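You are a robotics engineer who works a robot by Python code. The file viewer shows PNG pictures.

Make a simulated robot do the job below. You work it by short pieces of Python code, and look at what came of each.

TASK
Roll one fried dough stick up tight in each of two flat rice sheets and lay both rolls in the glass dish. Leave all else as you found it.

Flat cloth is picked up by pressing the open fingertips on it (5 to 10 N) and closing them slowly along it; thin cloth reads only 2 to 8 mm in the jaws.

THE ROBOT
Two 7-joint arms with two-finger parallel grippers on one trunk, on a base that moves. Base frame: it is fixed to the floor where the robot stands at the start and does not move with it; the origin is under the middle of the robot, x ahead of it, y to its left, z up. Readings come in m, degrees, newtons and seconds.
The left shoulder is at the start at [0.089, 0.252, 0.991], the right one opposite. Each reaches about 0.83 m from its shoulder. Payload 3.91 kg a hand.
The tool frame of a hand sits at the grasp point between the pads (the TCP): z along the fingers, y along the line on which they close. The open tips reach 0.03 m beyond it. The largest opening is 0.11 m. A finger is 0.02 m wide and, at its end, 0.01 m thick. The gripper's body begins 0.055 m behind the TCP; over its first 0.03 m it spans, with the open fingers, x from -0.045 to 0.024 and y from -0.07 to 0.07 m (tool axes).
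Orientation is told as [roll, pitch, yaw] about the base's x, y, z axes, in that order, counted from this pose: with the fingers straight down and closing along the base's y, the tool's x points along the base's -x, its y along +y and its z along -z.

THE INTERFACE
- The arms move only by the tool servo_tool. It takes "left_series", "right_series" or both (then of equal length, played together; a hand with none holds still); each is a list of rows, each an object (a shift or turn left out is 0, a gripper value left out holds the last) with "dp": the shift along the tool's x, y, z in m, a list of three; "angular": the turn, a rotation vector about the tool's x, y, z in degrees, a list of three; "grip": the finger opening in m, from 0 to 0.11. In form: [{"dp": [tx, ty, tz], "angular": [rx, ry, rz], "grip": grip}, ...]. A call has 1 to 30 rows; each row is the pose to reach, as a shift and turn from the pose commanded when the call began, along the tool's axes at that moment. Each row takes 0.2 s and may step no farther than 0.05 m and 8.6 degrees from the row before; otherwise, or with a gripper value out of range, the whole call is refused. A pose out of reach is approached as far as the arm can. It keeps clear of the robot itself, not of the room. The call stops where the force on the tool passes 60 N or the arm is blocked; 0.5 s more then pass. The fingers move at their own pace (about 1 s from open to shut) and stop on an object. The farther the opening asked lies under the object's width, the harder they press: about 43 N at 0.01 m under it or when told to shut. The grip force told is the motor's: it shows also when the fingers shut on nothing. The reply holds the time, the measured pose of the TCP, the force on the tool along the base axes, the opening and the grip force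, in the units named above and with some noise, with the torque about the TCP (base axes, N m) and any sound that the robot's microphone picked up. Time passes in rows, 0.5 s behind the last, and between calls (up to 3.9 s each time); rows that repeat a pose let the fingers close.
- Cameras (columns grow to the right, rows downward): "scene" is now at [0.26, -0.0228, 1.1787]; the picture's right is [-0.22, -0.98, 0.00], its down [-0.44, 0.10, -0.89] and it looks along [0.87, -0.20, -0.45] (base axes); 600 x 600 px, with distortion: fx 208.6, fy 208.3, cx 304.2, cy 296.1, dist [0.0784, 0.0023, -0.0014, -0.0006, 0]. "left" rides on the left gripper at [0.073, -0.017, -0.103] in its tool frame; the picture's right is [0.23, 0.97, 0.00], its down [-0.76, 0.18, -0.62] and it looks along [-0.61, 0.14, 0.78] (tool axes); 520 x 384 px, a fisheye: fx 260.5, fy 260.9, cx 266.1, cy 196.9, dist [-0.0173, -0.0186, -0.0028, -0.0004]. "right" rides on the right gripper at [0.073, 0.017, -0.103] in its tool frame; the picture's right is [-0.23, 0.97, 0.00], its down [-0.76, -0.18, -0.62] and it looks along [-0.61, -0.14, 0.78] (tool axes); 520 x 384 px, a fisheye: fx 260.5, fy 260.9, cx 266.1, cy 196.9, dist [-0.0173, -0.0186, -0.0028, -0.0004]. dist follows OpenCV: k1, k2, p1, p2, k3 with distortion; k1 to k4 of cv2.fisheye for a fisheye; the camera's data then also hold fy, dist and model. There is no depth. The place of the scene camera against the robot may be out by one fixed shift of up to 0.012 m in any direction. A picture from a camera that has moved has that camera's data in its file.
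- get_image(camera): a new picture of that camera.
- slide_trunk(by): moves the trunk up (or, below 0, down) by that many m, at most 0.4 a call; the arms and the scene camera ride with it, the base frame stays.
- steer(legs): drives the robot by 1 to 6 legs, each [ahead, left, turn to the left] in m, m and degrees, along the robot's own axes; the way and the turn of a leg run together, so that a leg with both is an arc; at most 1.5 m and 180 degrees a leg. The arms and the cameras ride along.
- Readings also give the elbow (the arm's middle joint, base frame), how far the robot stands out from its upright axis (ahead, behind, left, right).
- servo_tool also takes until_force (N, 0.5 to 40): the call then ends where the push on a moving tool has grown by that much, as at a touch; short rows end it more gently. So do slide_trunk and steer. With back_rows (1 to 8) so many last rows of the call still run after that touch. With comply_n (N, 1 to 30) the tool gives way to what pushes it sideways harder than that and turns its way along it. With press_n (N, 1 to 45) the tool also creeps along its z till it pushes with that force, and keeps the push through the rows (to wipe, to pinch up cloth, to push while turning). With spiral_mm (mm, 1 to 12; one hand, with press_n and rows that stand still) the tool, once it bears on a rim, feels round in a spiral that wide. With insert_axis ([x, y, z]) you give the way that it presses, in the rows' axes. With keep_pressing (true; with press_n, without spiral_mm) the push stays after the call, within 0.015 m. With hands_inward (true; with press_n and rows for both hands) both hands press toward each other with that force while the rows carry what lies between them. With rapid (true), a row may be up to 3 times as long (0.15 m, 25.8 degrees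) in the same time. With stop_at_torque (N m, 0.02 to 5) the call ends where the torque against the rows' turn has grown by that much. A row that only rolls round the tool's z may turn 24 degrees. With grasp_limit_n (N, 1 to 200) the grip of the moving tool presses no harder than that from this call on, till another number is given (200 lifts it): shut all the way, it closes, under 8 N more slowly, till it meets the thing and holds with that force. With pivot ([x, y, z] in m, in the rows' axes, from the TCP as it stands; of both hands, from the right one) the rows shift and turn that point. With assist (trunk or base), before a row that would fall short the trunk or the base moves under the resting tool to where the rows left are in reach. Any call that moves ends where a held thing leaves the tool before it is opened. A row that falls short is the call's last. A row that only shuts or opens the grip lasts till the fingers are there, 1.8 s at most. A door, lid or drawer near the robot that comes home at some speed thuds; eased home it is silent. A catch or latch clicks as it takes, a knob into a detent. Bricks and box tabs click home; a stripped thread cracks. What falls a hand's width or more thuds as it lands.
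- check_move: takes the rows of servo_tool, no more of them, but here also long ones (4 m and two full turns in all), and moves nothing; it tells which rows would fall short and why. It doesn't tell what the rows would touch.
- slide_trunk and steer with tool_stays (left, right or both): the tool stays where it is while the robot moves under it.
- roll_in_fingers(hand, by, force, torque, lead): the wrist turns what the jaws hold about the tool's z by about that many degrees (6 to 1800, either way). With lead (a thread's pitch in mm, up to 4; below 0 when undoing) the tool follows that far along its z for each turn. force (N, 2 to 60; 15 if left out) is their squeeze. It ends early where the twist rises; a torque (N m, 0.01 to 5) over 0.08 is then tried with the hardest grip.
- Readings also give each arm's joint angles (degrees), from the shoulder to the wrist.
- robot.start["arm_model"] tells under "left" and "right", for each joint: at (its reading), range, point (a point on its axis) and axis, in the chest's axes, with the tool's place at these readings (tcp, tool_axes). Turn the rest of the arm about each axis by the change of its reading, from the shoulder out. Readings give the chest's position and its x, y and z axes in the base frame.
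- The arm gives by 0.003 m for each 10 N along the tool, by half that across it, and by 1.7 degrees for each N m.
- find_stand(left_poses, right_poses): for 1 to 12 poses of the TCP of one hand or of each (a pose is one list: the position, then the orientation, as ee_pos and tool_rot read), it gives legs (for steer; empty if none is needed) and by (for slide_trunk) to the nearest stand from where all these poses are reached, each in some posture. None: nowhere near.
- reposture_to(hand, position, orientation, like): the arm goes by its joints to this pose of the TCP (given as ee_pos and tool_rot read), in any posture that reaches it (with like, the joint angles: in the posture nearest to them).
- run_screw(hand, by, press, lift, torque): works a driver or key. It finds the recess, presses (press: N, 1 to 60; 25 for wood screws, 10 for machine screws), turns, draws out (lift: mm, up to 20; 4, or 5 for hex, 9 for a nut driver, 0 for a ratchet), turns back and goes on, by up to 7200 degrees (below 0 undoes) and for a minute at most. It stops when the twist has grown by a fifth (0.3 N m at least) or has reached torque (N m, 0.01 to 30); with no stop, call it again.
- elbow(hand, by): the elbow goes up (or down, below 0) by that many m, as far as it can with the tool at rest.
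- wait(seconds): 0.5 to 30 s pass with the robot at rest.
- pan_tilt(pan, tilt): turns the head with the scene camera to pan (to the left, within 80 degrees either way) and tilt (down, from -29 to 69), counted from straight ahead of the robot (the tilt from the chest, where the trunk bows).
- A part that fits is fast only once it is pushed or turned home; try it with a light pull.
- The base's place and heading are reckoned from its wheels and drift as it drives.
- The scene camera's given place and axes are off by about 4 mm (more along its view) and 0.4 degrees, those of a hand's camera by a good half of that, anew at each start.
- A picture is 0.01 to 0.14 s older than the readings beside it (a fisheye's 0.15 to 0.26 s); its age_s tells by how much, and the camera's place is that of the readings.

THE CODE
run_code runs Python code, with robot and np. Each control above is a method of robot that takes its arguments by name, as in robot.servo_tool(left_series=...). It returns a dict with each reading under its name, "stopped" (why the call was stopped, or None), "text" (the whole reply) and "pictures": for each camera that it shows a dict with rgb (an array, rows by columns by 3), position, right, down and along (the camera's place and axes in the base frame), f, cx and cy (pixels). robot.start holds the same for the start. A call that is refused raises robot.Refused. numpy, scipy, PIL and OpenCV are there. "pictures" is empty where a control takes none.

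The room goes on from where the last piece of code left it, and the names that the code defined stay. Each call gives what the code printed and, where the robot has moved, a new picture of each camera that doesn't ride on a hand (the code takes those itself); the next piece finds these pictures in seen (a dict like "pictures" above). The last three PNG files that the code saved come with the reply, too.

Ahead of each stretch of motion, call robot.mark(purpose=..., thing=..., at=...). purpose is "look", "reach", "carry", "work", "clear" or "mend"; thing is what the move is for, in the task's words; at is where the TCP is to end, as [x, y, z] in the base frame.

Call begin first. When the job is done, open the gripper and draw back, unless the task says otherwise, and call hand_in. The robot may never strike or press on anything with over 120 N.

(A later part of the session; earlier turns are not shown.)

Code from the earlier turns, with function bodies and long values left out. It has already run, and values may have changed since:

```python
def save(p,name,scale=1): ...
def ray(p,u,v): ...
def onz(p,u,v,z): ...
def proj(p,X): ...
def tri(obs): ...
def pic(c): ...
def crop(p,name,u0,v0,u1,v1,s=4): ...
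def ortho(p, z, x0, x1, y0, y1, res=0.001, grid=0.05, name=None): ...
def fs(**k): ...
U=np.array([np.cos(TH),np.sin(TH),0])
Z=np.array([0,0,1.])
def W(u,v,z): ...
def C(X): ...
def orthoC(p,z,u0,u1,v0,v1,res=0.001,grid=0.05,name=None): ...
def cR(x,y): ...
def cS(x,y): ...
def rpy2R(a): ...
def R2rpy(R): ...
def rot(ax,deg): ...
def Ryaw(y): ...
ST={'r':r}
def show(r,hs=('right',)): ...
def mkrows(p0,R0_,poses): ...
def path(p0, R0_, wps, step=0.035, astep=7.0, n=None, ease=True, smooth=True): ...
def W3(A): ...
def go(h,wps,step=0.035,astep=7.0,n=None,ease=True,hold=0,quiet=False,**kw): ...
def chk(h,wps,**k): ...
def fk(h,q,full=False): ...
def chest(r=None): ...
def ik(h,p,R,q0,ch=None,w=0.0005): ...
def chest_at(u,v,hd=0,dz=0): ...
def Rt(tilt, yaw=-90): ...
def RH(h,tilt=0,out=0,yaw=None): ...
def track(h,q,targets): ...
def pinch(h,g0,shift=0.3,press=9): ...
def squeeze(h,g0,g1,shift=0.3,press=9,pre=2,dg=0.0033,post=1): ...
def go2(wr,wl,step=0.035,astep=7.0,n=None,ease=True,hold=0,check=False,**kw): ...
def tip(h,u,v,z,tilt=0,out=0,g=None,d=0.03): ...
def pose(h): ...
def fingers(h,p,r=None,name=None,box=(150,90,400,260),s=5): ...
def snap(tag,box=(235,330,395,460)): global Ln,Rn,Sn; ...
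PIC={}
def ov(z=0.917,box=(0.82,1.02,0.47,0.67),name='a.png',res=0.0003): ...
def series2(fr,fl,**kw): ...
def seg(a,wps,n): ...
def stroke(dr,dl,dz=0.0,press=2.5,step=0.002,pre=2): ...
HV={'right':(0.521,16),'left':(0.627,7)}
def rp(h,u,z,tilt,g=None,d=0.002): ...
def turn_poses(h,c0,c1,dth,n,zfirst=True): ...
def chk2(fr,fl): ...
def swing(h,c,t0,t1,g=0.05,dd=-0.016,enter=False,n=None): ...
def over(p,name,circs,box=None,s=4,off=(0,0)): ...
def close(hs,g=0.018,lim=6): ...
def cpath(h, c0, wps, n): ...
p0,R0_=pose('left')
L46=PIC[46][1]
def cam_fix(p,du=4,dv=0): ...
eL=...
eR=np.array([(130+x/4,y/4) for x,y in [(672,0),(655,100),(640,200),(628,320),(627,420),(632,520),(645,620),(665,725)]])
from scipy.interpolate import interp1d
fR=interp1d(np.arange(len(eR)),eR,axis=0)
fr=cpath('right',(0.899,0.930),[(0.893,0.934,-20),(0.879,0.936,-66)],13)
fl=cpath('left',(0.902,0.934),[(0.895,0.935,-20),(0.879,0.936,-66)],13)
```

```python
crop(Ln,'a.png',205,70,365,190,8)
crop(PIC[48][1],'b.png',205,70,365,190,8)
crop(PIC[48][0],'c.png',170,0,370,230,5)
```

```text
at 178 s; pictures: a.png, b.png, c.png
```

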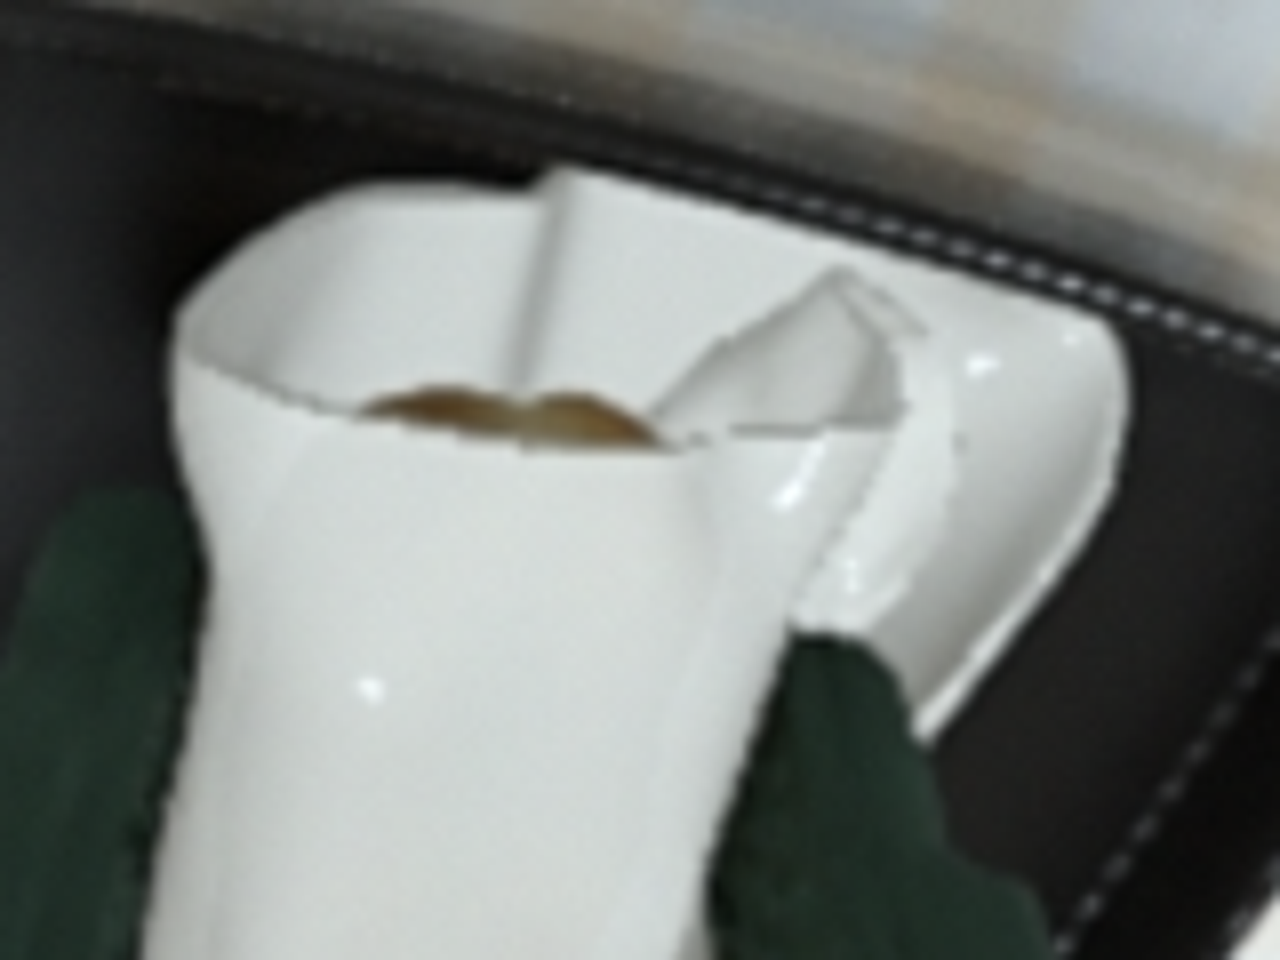

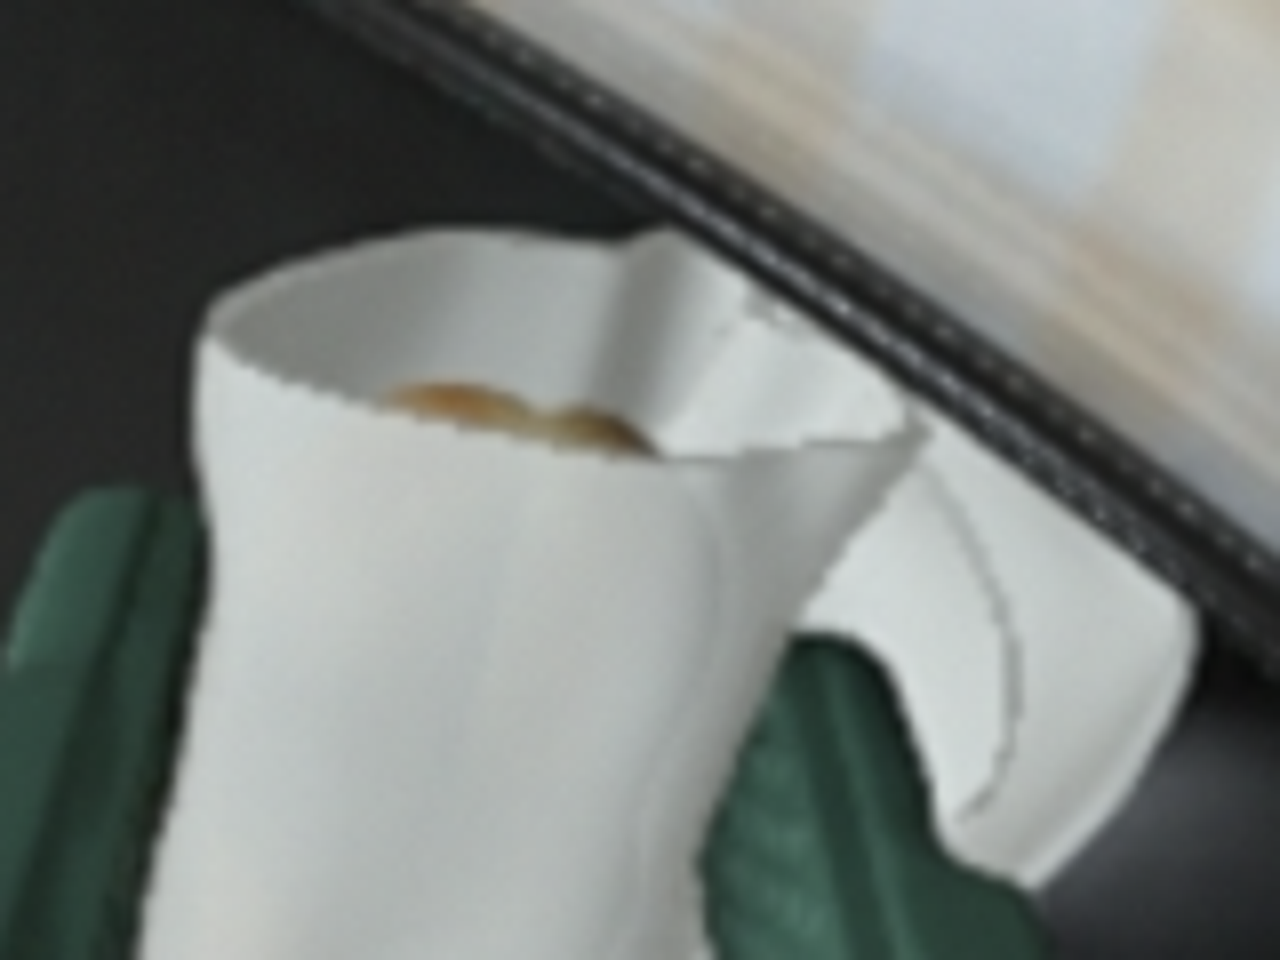

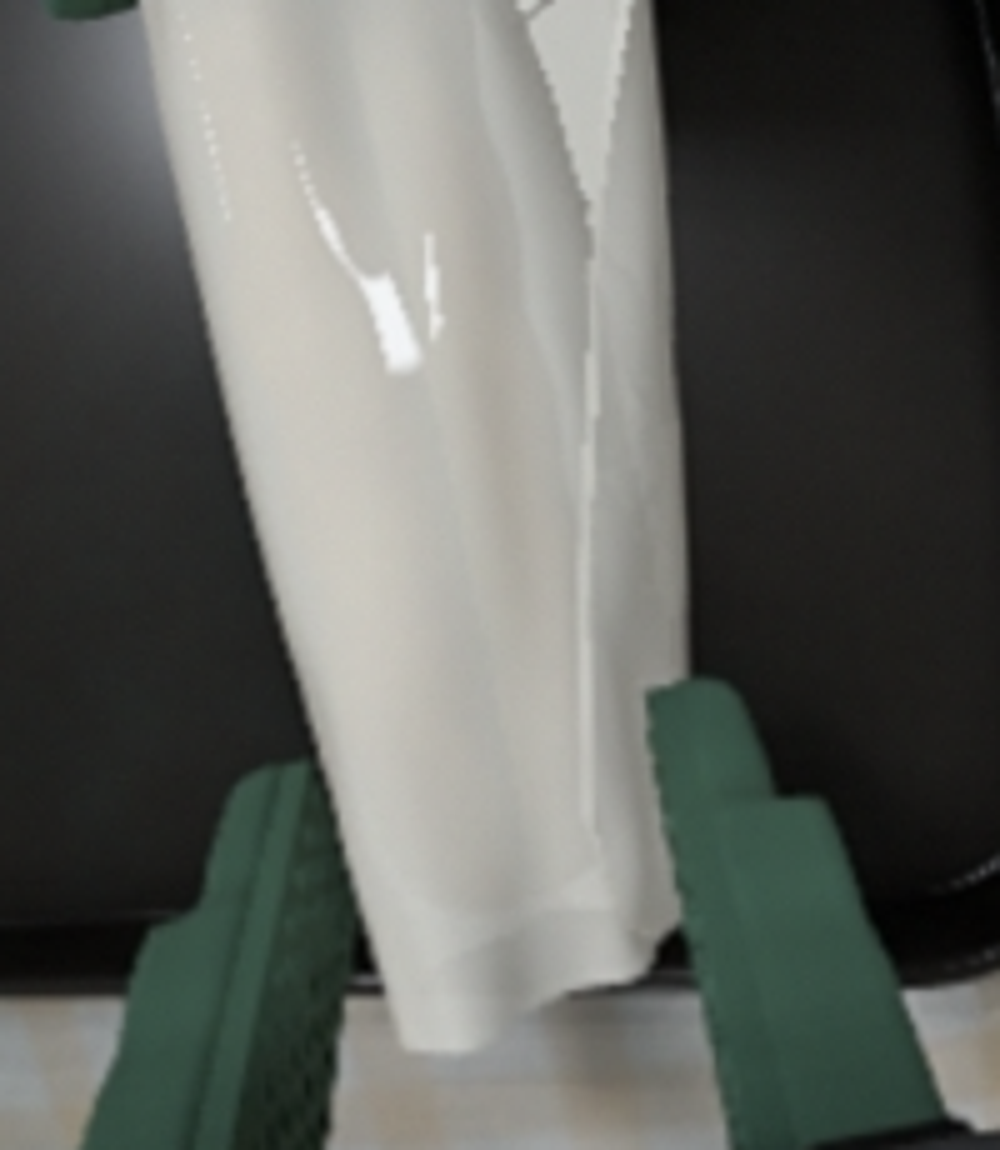

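```python
import inspect
print(HV)
snap('c2_0')
show(ST['r'])
```

```text
{'right': (0.521, 16), 'left': (0.627, 7)}
t 177.5 stop=stopped in row 11 (right hand): the held thing left the tool; the commanded pose is now the measured one
 right uvz [0.866  0.5098 0.9571] rot [38.3, 12.5, -67.9] F(uvz) [-0.1 -0.1 -1.2] T [ 0.01 -0.    0.02] gap 0.0169 gf 0.1 q [130.8, 38.8, -102.8, 132.5, -126.9, 67.4, 8.2]
  | left joints allow a turn about the tool's z of: [160.0, -180.0]
  | right joints allow a turn about the tool's z of: [220.0, -220.0]
  | stopped in row 11 (right hand): the held thing left the tool; the commanded pose is now the measured one
at 178 s; pictures: a.png, b.png, c.png
```

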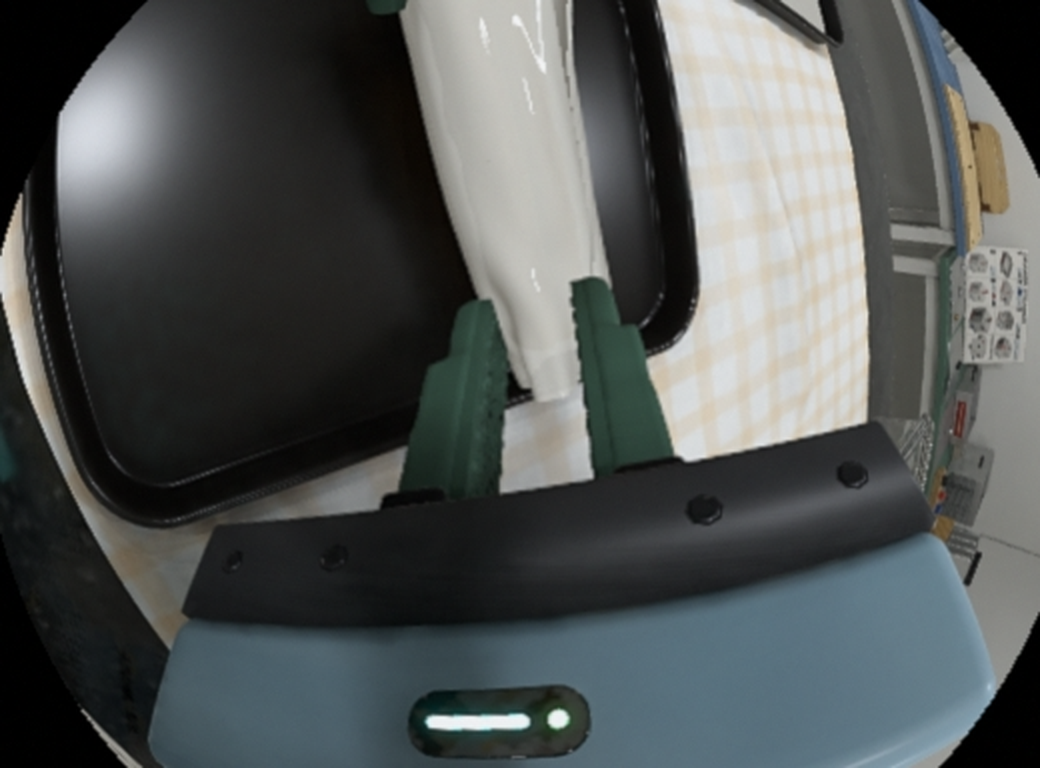

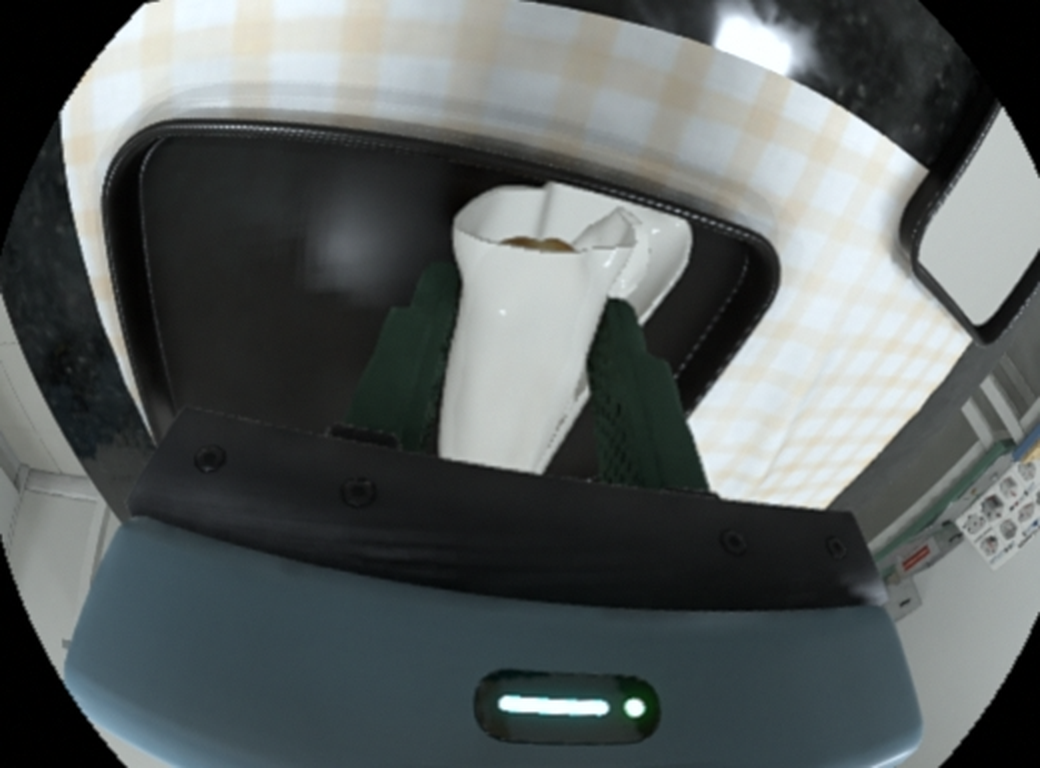

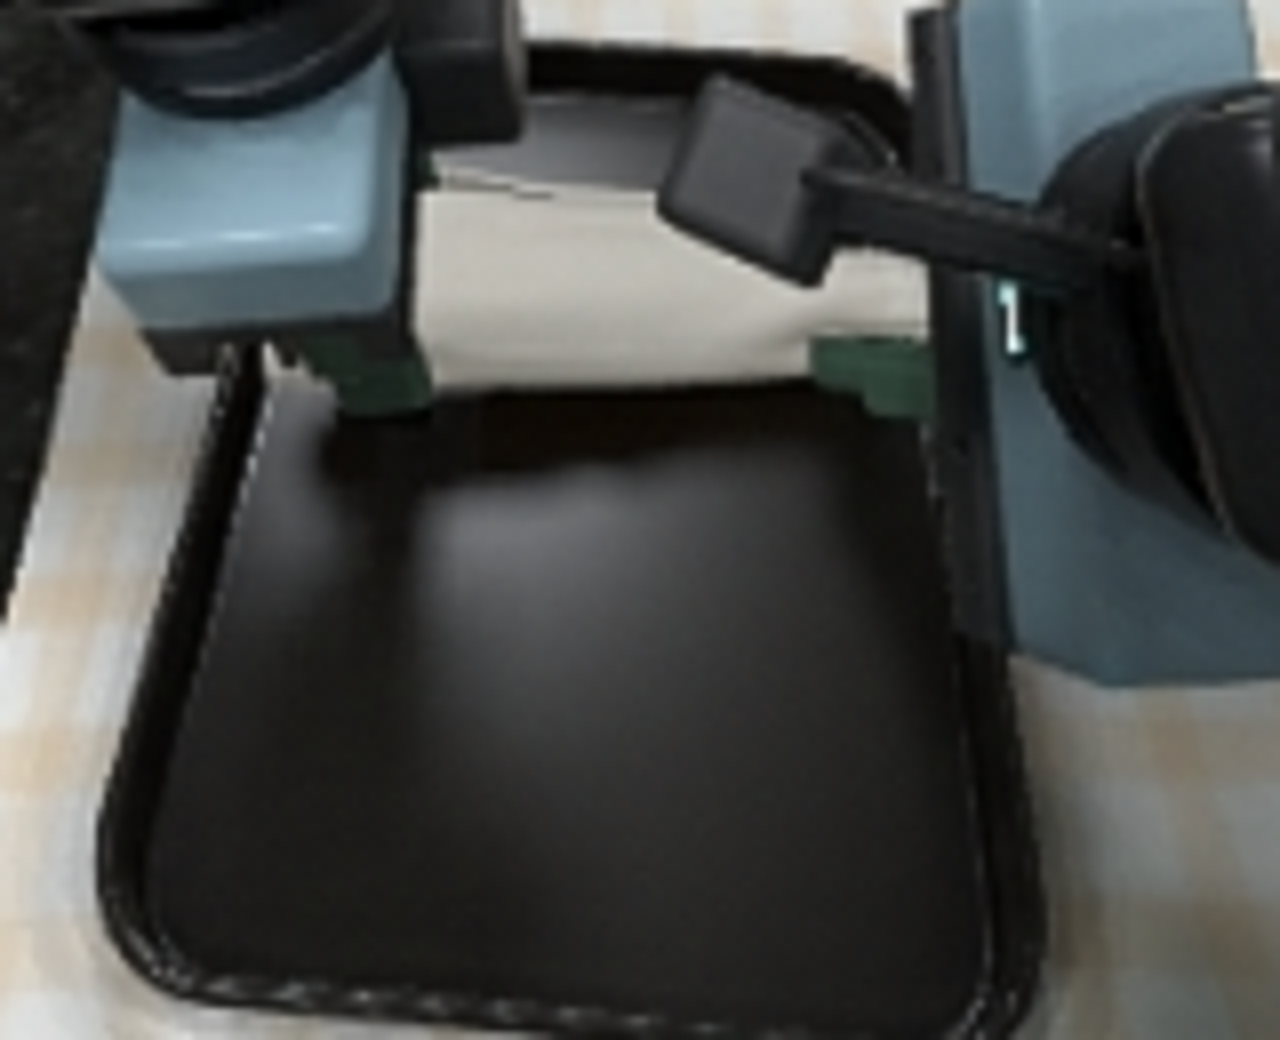

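```python
r=ST['r'];show(r,('right','left'))
cs=[(0.885,v,z,0.018,col) for v,z,col in [(0.505,0.922,(255,0,0)),(0.54,0.925,(0,255,0)),(0.58,0.929,(0,0,255)),(0.62,0.934,(255,255,0))]]
over(Rn,'a.png',cs,box=(140,0,400,230))
over(Ln,'b.png',cs+[(0.885,0.65,0.937,0.018,(255,0,255))],box=(160,50,420,260),off=(-4,0))
for h in ('right','left'):
    p,R=pose(h);g=r[h+'_finger_gap']
    print(h,C(p+0.03*R[:,2]+g/2*R[:,1]),C(p+0.03*R[:,2]-g/2*R[:,1]))
```

```text
t 177.5 stop=stopped in row 11 (right hand): the held thing left the tool; the commanded pose is now the measured one
 right uvz [0.866  0.5098 0.9571] rot [38.3, 12.5, -67.9] F(uvz) [-0.1 -0.1 -1.2] T [ 0.01 -0.    0.02] gap 0.0169 gf 0.1 q [130.8, 38.8, -102.8, 132.5, -126.9, 67.4, 8.2]
 left uvz [0.8807 0.6307 0.9619] rot [11.7, -7.1, -78.8] F(uvz) [ 0.2  0.2 -0.5] T [ 0.01 -0.04  0.08] gap 0.0388 gf 6.7 q [136.5, 23.9, -102.8, 108.5, 92.2, -71.3, -5.3]
  | left joints allow a turn about the tool's z of: [160.0, -180.0]
  | right joints allow a turn about the tool's z of: [220.0, -220.0]
  | stopped in row 11 (right hand): the held thing left the tool; the commanded pose is now the measured one
right [0.8902 0.518  0.9392] [0.8767 0.518  0.929 ]
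left [0.9057 0.6272 0.9367] [0.8677 0.6268 0.9288]
at 178 s; pictures: a.png, b.png
```

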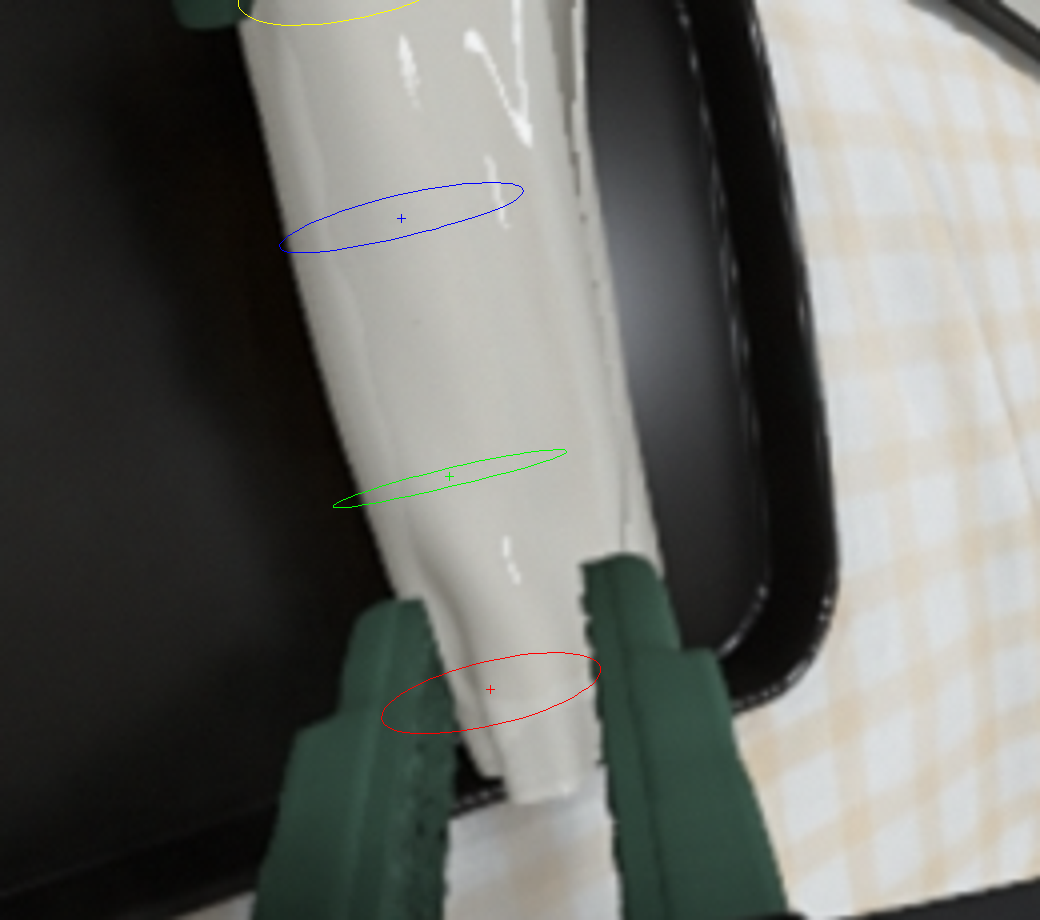

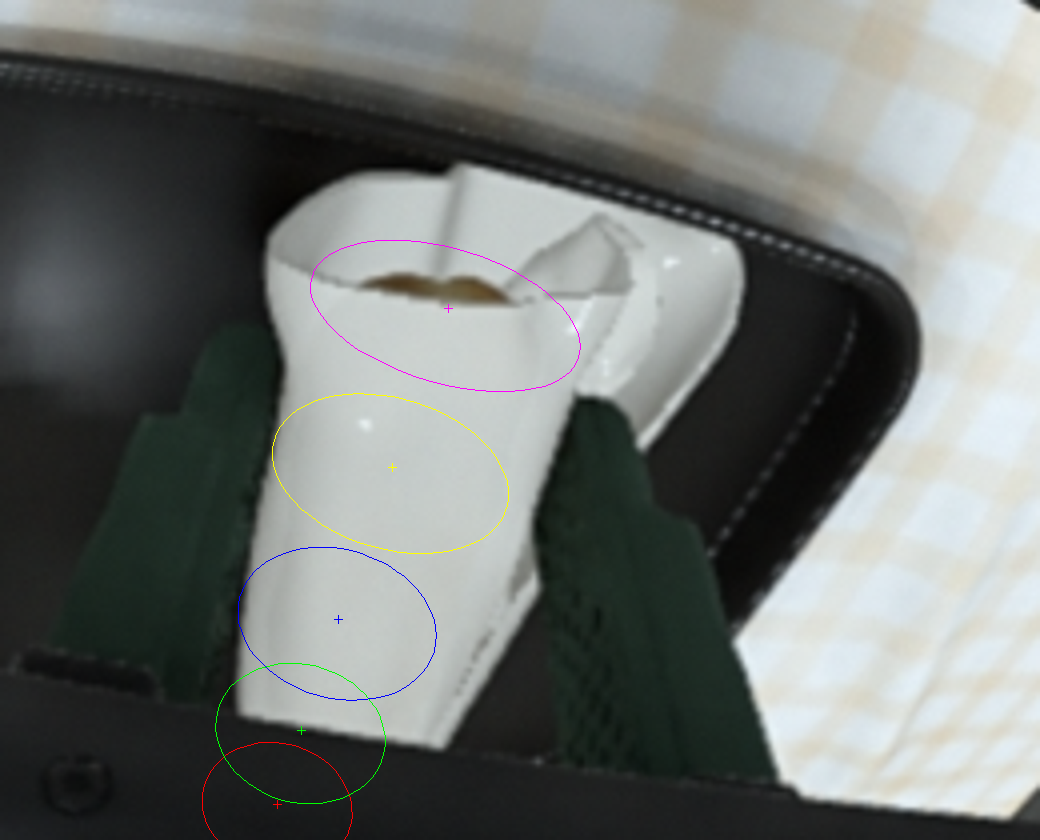

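```python
robot.mark(purpose='mend',thing='first roll (its right end slipped from the jaws)',at=rp('right',0.894,0.923,2,None,0.005)[0].tolist())
p0,R0_=pose('right')
f=[(p0,R0_,0.05)]
f+=path(p0,R0_,[rp('right',0.891,0.928,-22,0.05,-0.012),rp('right',0.894,0.923,2,0.05,-0.010)],n=7)
chk2(f,None)
series2(f,None)
snap('c2_1')
cs=[(0.894,v,z,0.018,col) for v,z,col in [(0.505,0.922,(255,0,0)),(0.54,0.925,(0,255,0))]]+[(0.889,0.58,0.929,0.018,(0,0,255)),(0.886,0.62,0.934,0.018,(255,255,0))]
over(Rn,'a.png',cs,box=(140,0,400,230))
```

```text
every row is in reach
t 180.2 stop=None
 right uvz [0.8944 0.5126 0.9619] rot [-1.7, 16.2, -78.4] F(uvz) [-0.  -0.5 -0.3] T [ 0.03 -0.01 -0.02] gap 0.0507 gf 0.0 q [129.1, 32.4, -96.2, 101.0, -74.1, 73.3, -23.5]
 left uvz [0.8801 0.6315 0.9611] rot [11.7, -7.0, -79.1] F(uvz) [ 0.7  0.3 -0.7] T [-0.    0.03 -0.05] gap 0.0389 gf 6.4 q [136.6, 23.9, -102.8, 108.5, 92.4, -71.4, -5.5]
  | right joints allow a turn about the tool's z of: [220.0, -150.0]
at 180 s; pictures: scene, b.png, c.png, a.png
```

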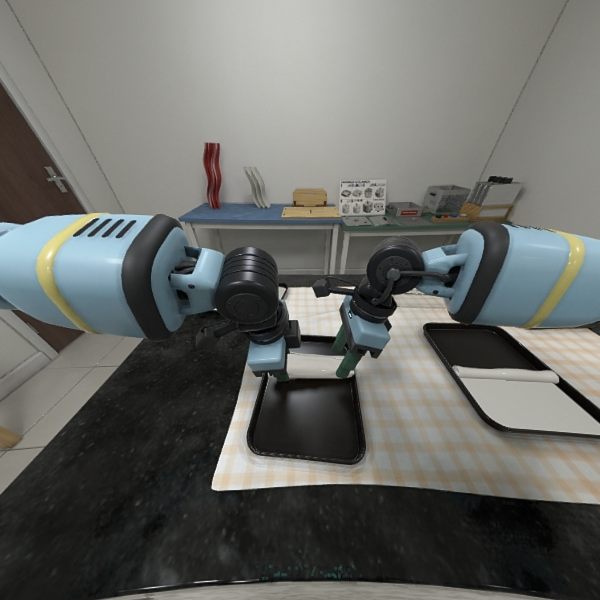

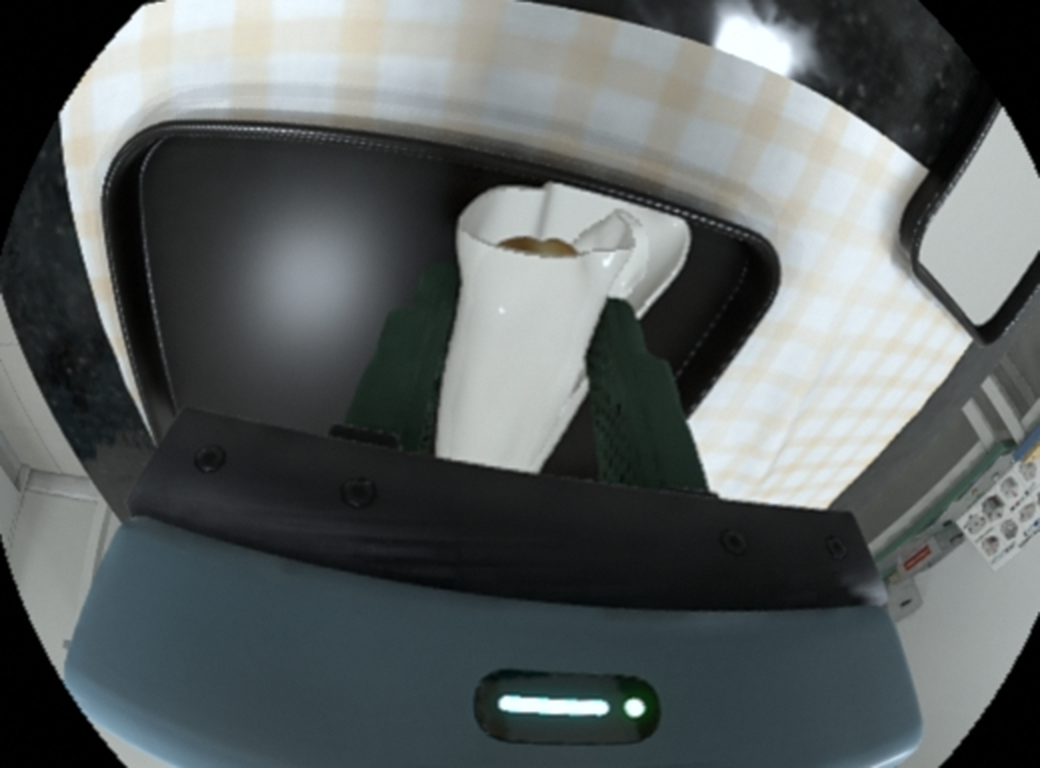

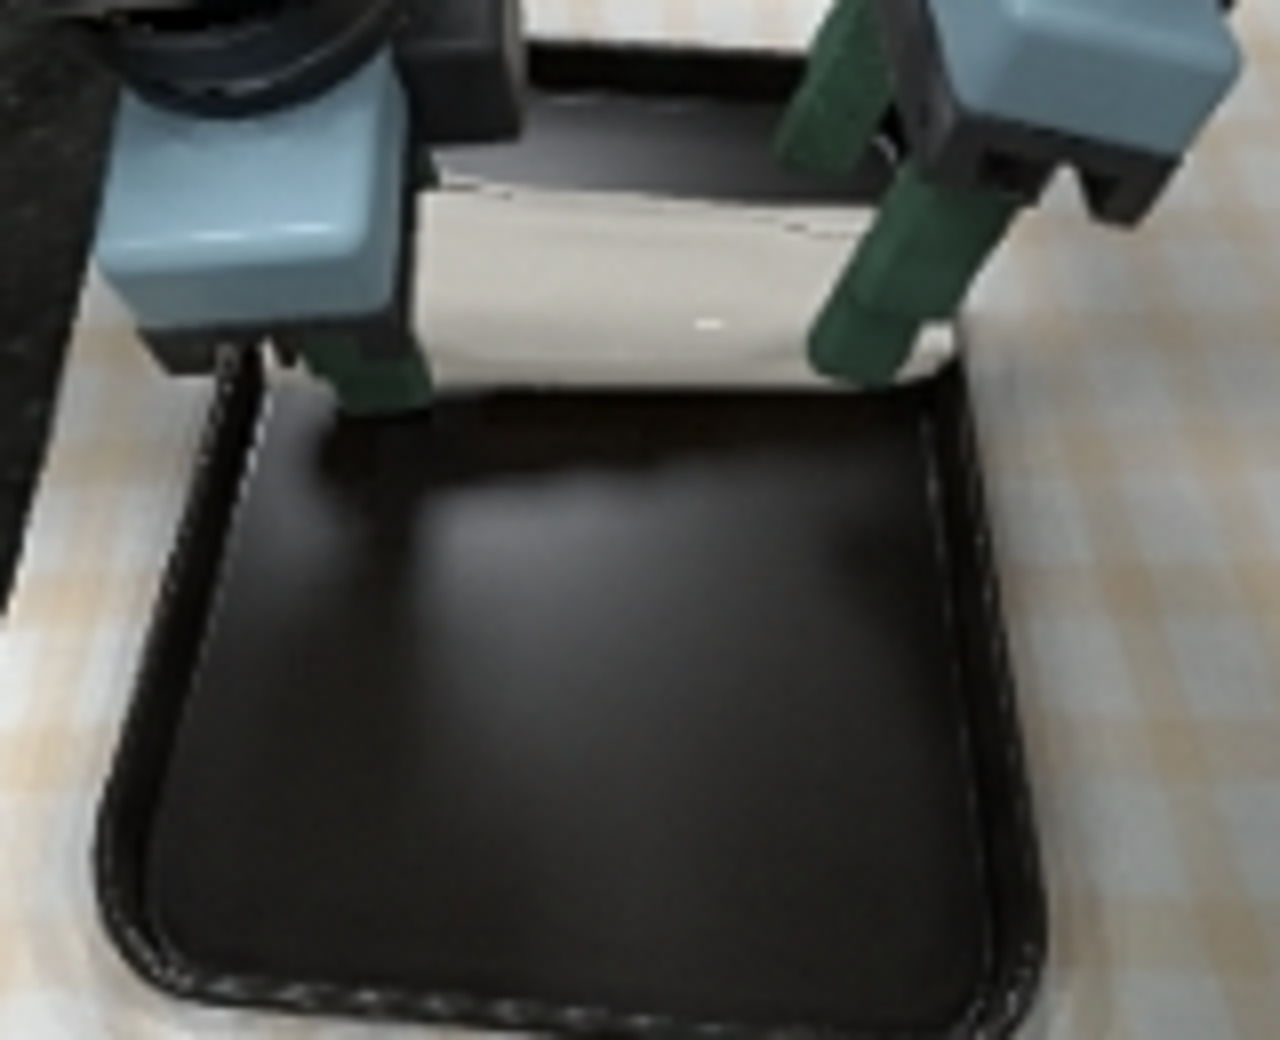

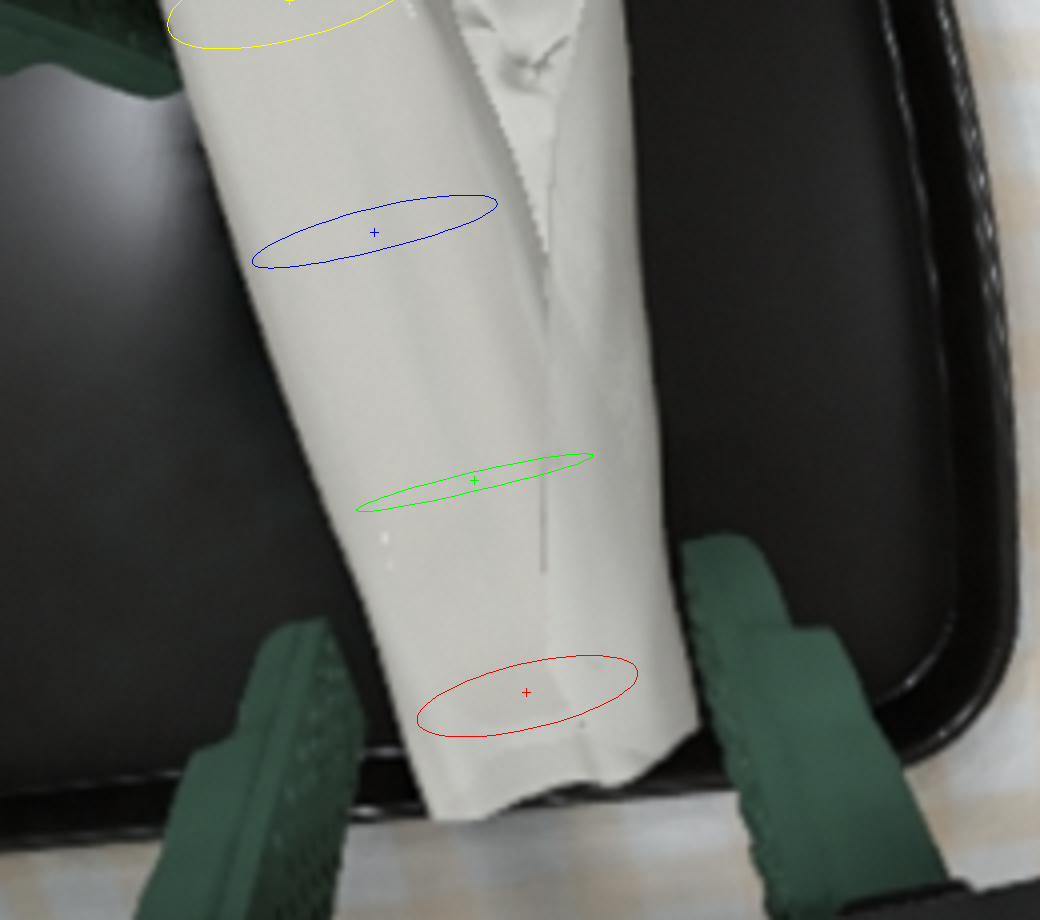

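```python
robot.mark(purpose='mend',thing='first roll (grip its right end again)',at=rp('right',0.897,0.922,2,None,0.006)[0].tolist())
p0,R0_=pose('right')
f=path(p0,R0_,[rp('right',0.897,0.922,2,0.056,-0.008),rp('right',0.897,0.922,2,0.056,0.006)],n=5)
series2(f,None)
close(['right'],0.018,8)
snap('c2_2')
```

```text
t 181.5 stop=None
 right uvz [0.8967 0.5134 0.945 ] rot [-2.3, 15.5, -78.5] F(uvz) [ 0.1 -0.6 -0.3] T [-0.01  0.   -0.04] gap 0.0555 gf 0.1 q [127.4, 31.6, -97.0, 99.9, -75.3, 72.7, -24.1]
 left uvz [0.8802 0.6317 0.961 ] rot [11.7, -7.0, -79.1] F(uvz) [-0.2 -0.8 -0.8] T [-0.01  0.06 -0.01] gap 0.0389 gf 5.7 q [136.6, 23.9, -102.8, 108.5, 92.4, -71.4, -5.5]
  | right joints allow a turn about the tool's z of: [220.0, -150.0]
t 183.1 stop=None
 right uvz [0.8966 0.5132 0.9451] rot [-2.5, 15.6, -78.1] F(uvz) [-3.6  0.1  0.9] T [0.   0.02 0.11] gap 0.0405 gf 6.4 q [127.4, 31.5, -96.9, 99.7, -75.0, 72.9, -24.5]
  | right joints allow a turn about the tool's z of: [220.0, -150.0]
at 183 s; pictures: scene, a.png, b.png, c.png
```

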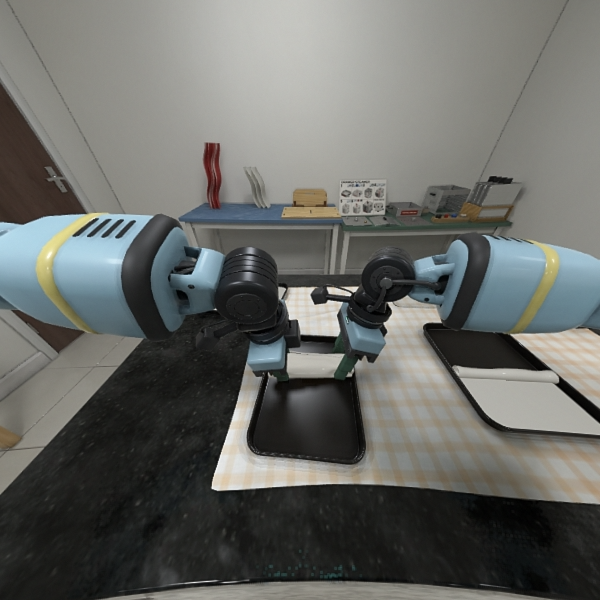

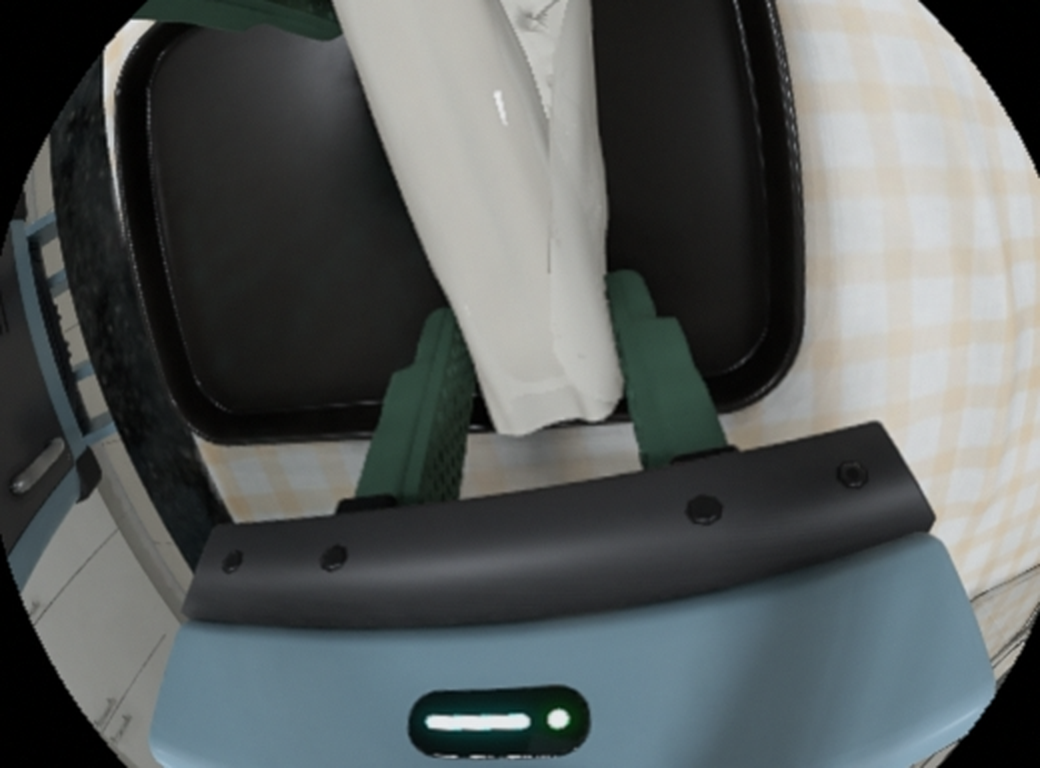

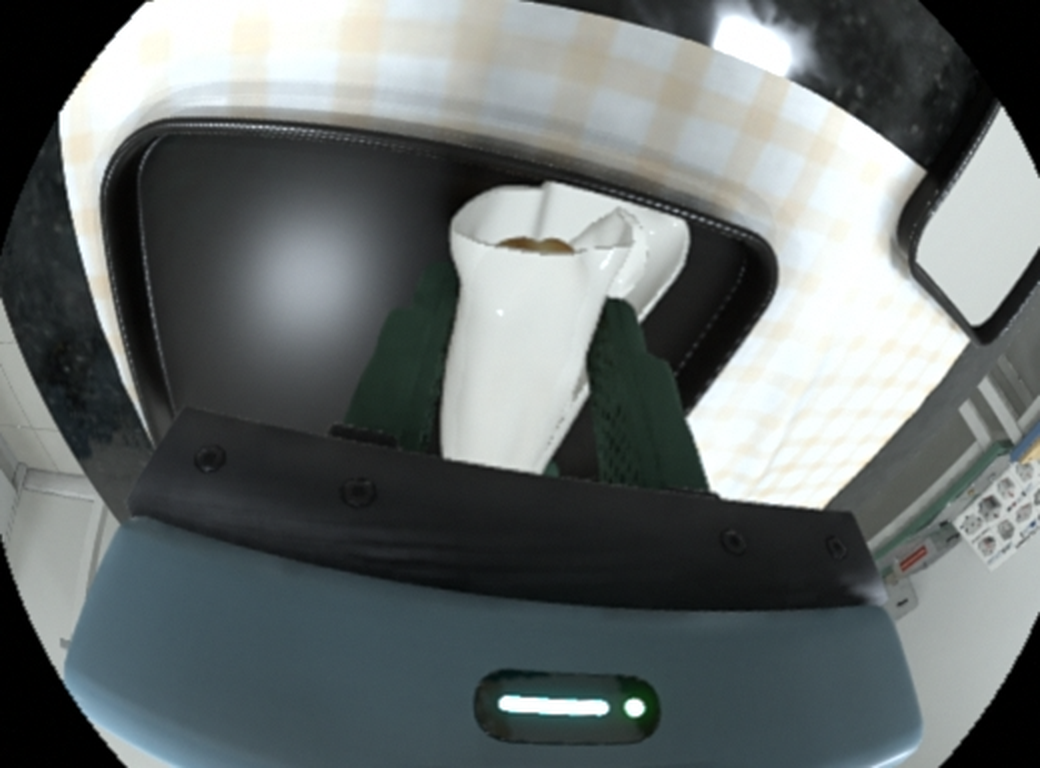

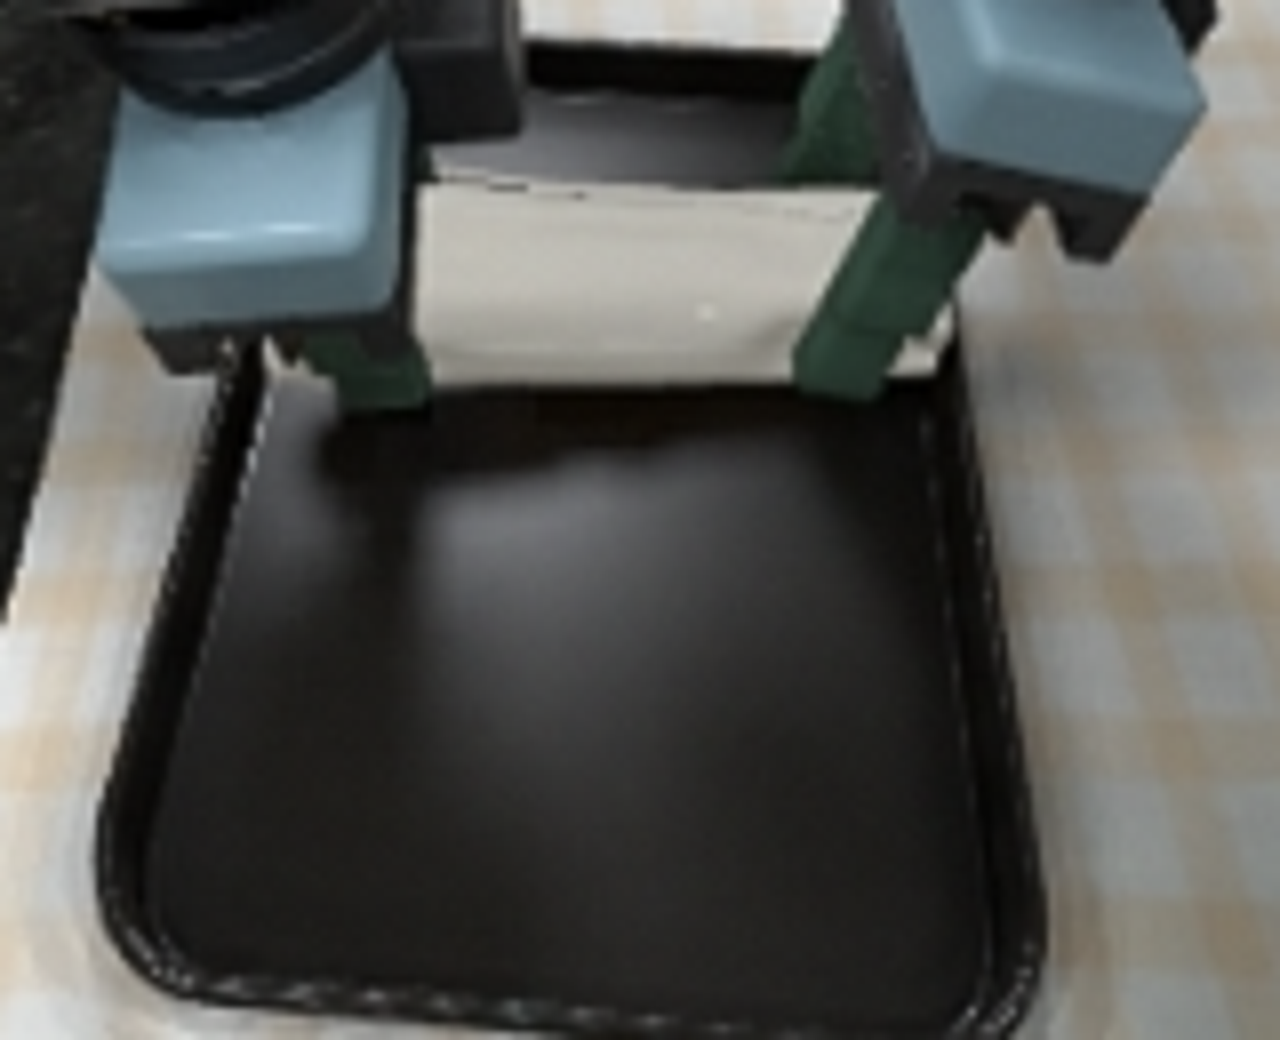

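```python
fr=cpath('right',(0.897,0.922),[(0.890,0.945,-8),(0.887,0.973,-36)],9)
fl=cpath('left',(0.886,0.935),[(0.886,0.949,-8),(0.886,0.975,-36)],9)
chk2(fr,fl)
robot.mark(purpose='mend',thing='first roll (turn it back to shorten the inner flap)',at=fr[-1][0].tolist())
series2(fr,fl,grasp_limit_n=8)
snap('c2_3',box=(225,300,385,430))
```

```text
every row is in reach
t 185.3 stop=None
 right uvz [0.8733 0.5118 0.9916] rot [34.6, 12.8, -69.0] F(uvz) [-0.2 -0.1 -1.3] T [-0.03  0.05  0.04] gap 0.0396 gf 8.5 q [135.7, 38.1, -100.0, 128.2, -114.2, 67.0, 2.5]
 left uvz [0.8662 0.6309 0.9929] rot [48.0, -5.2, -83.0] F(uvz) [ 1.  -0.3  0.2] T [-0.01 -0.06  0.02] gap 0.039 gf 6.8 q [143.1, 21.9, -109.4, 130.9, 51.5, -78.5, 25.7]
  | left joints allow a turn about the tool's z of: [220.0, -190.0]
  | right joints allow a turn about the tool's z of: [200.0, -190.0]
at 185 s; pictures: scene, a.png, b.png, c.png
```

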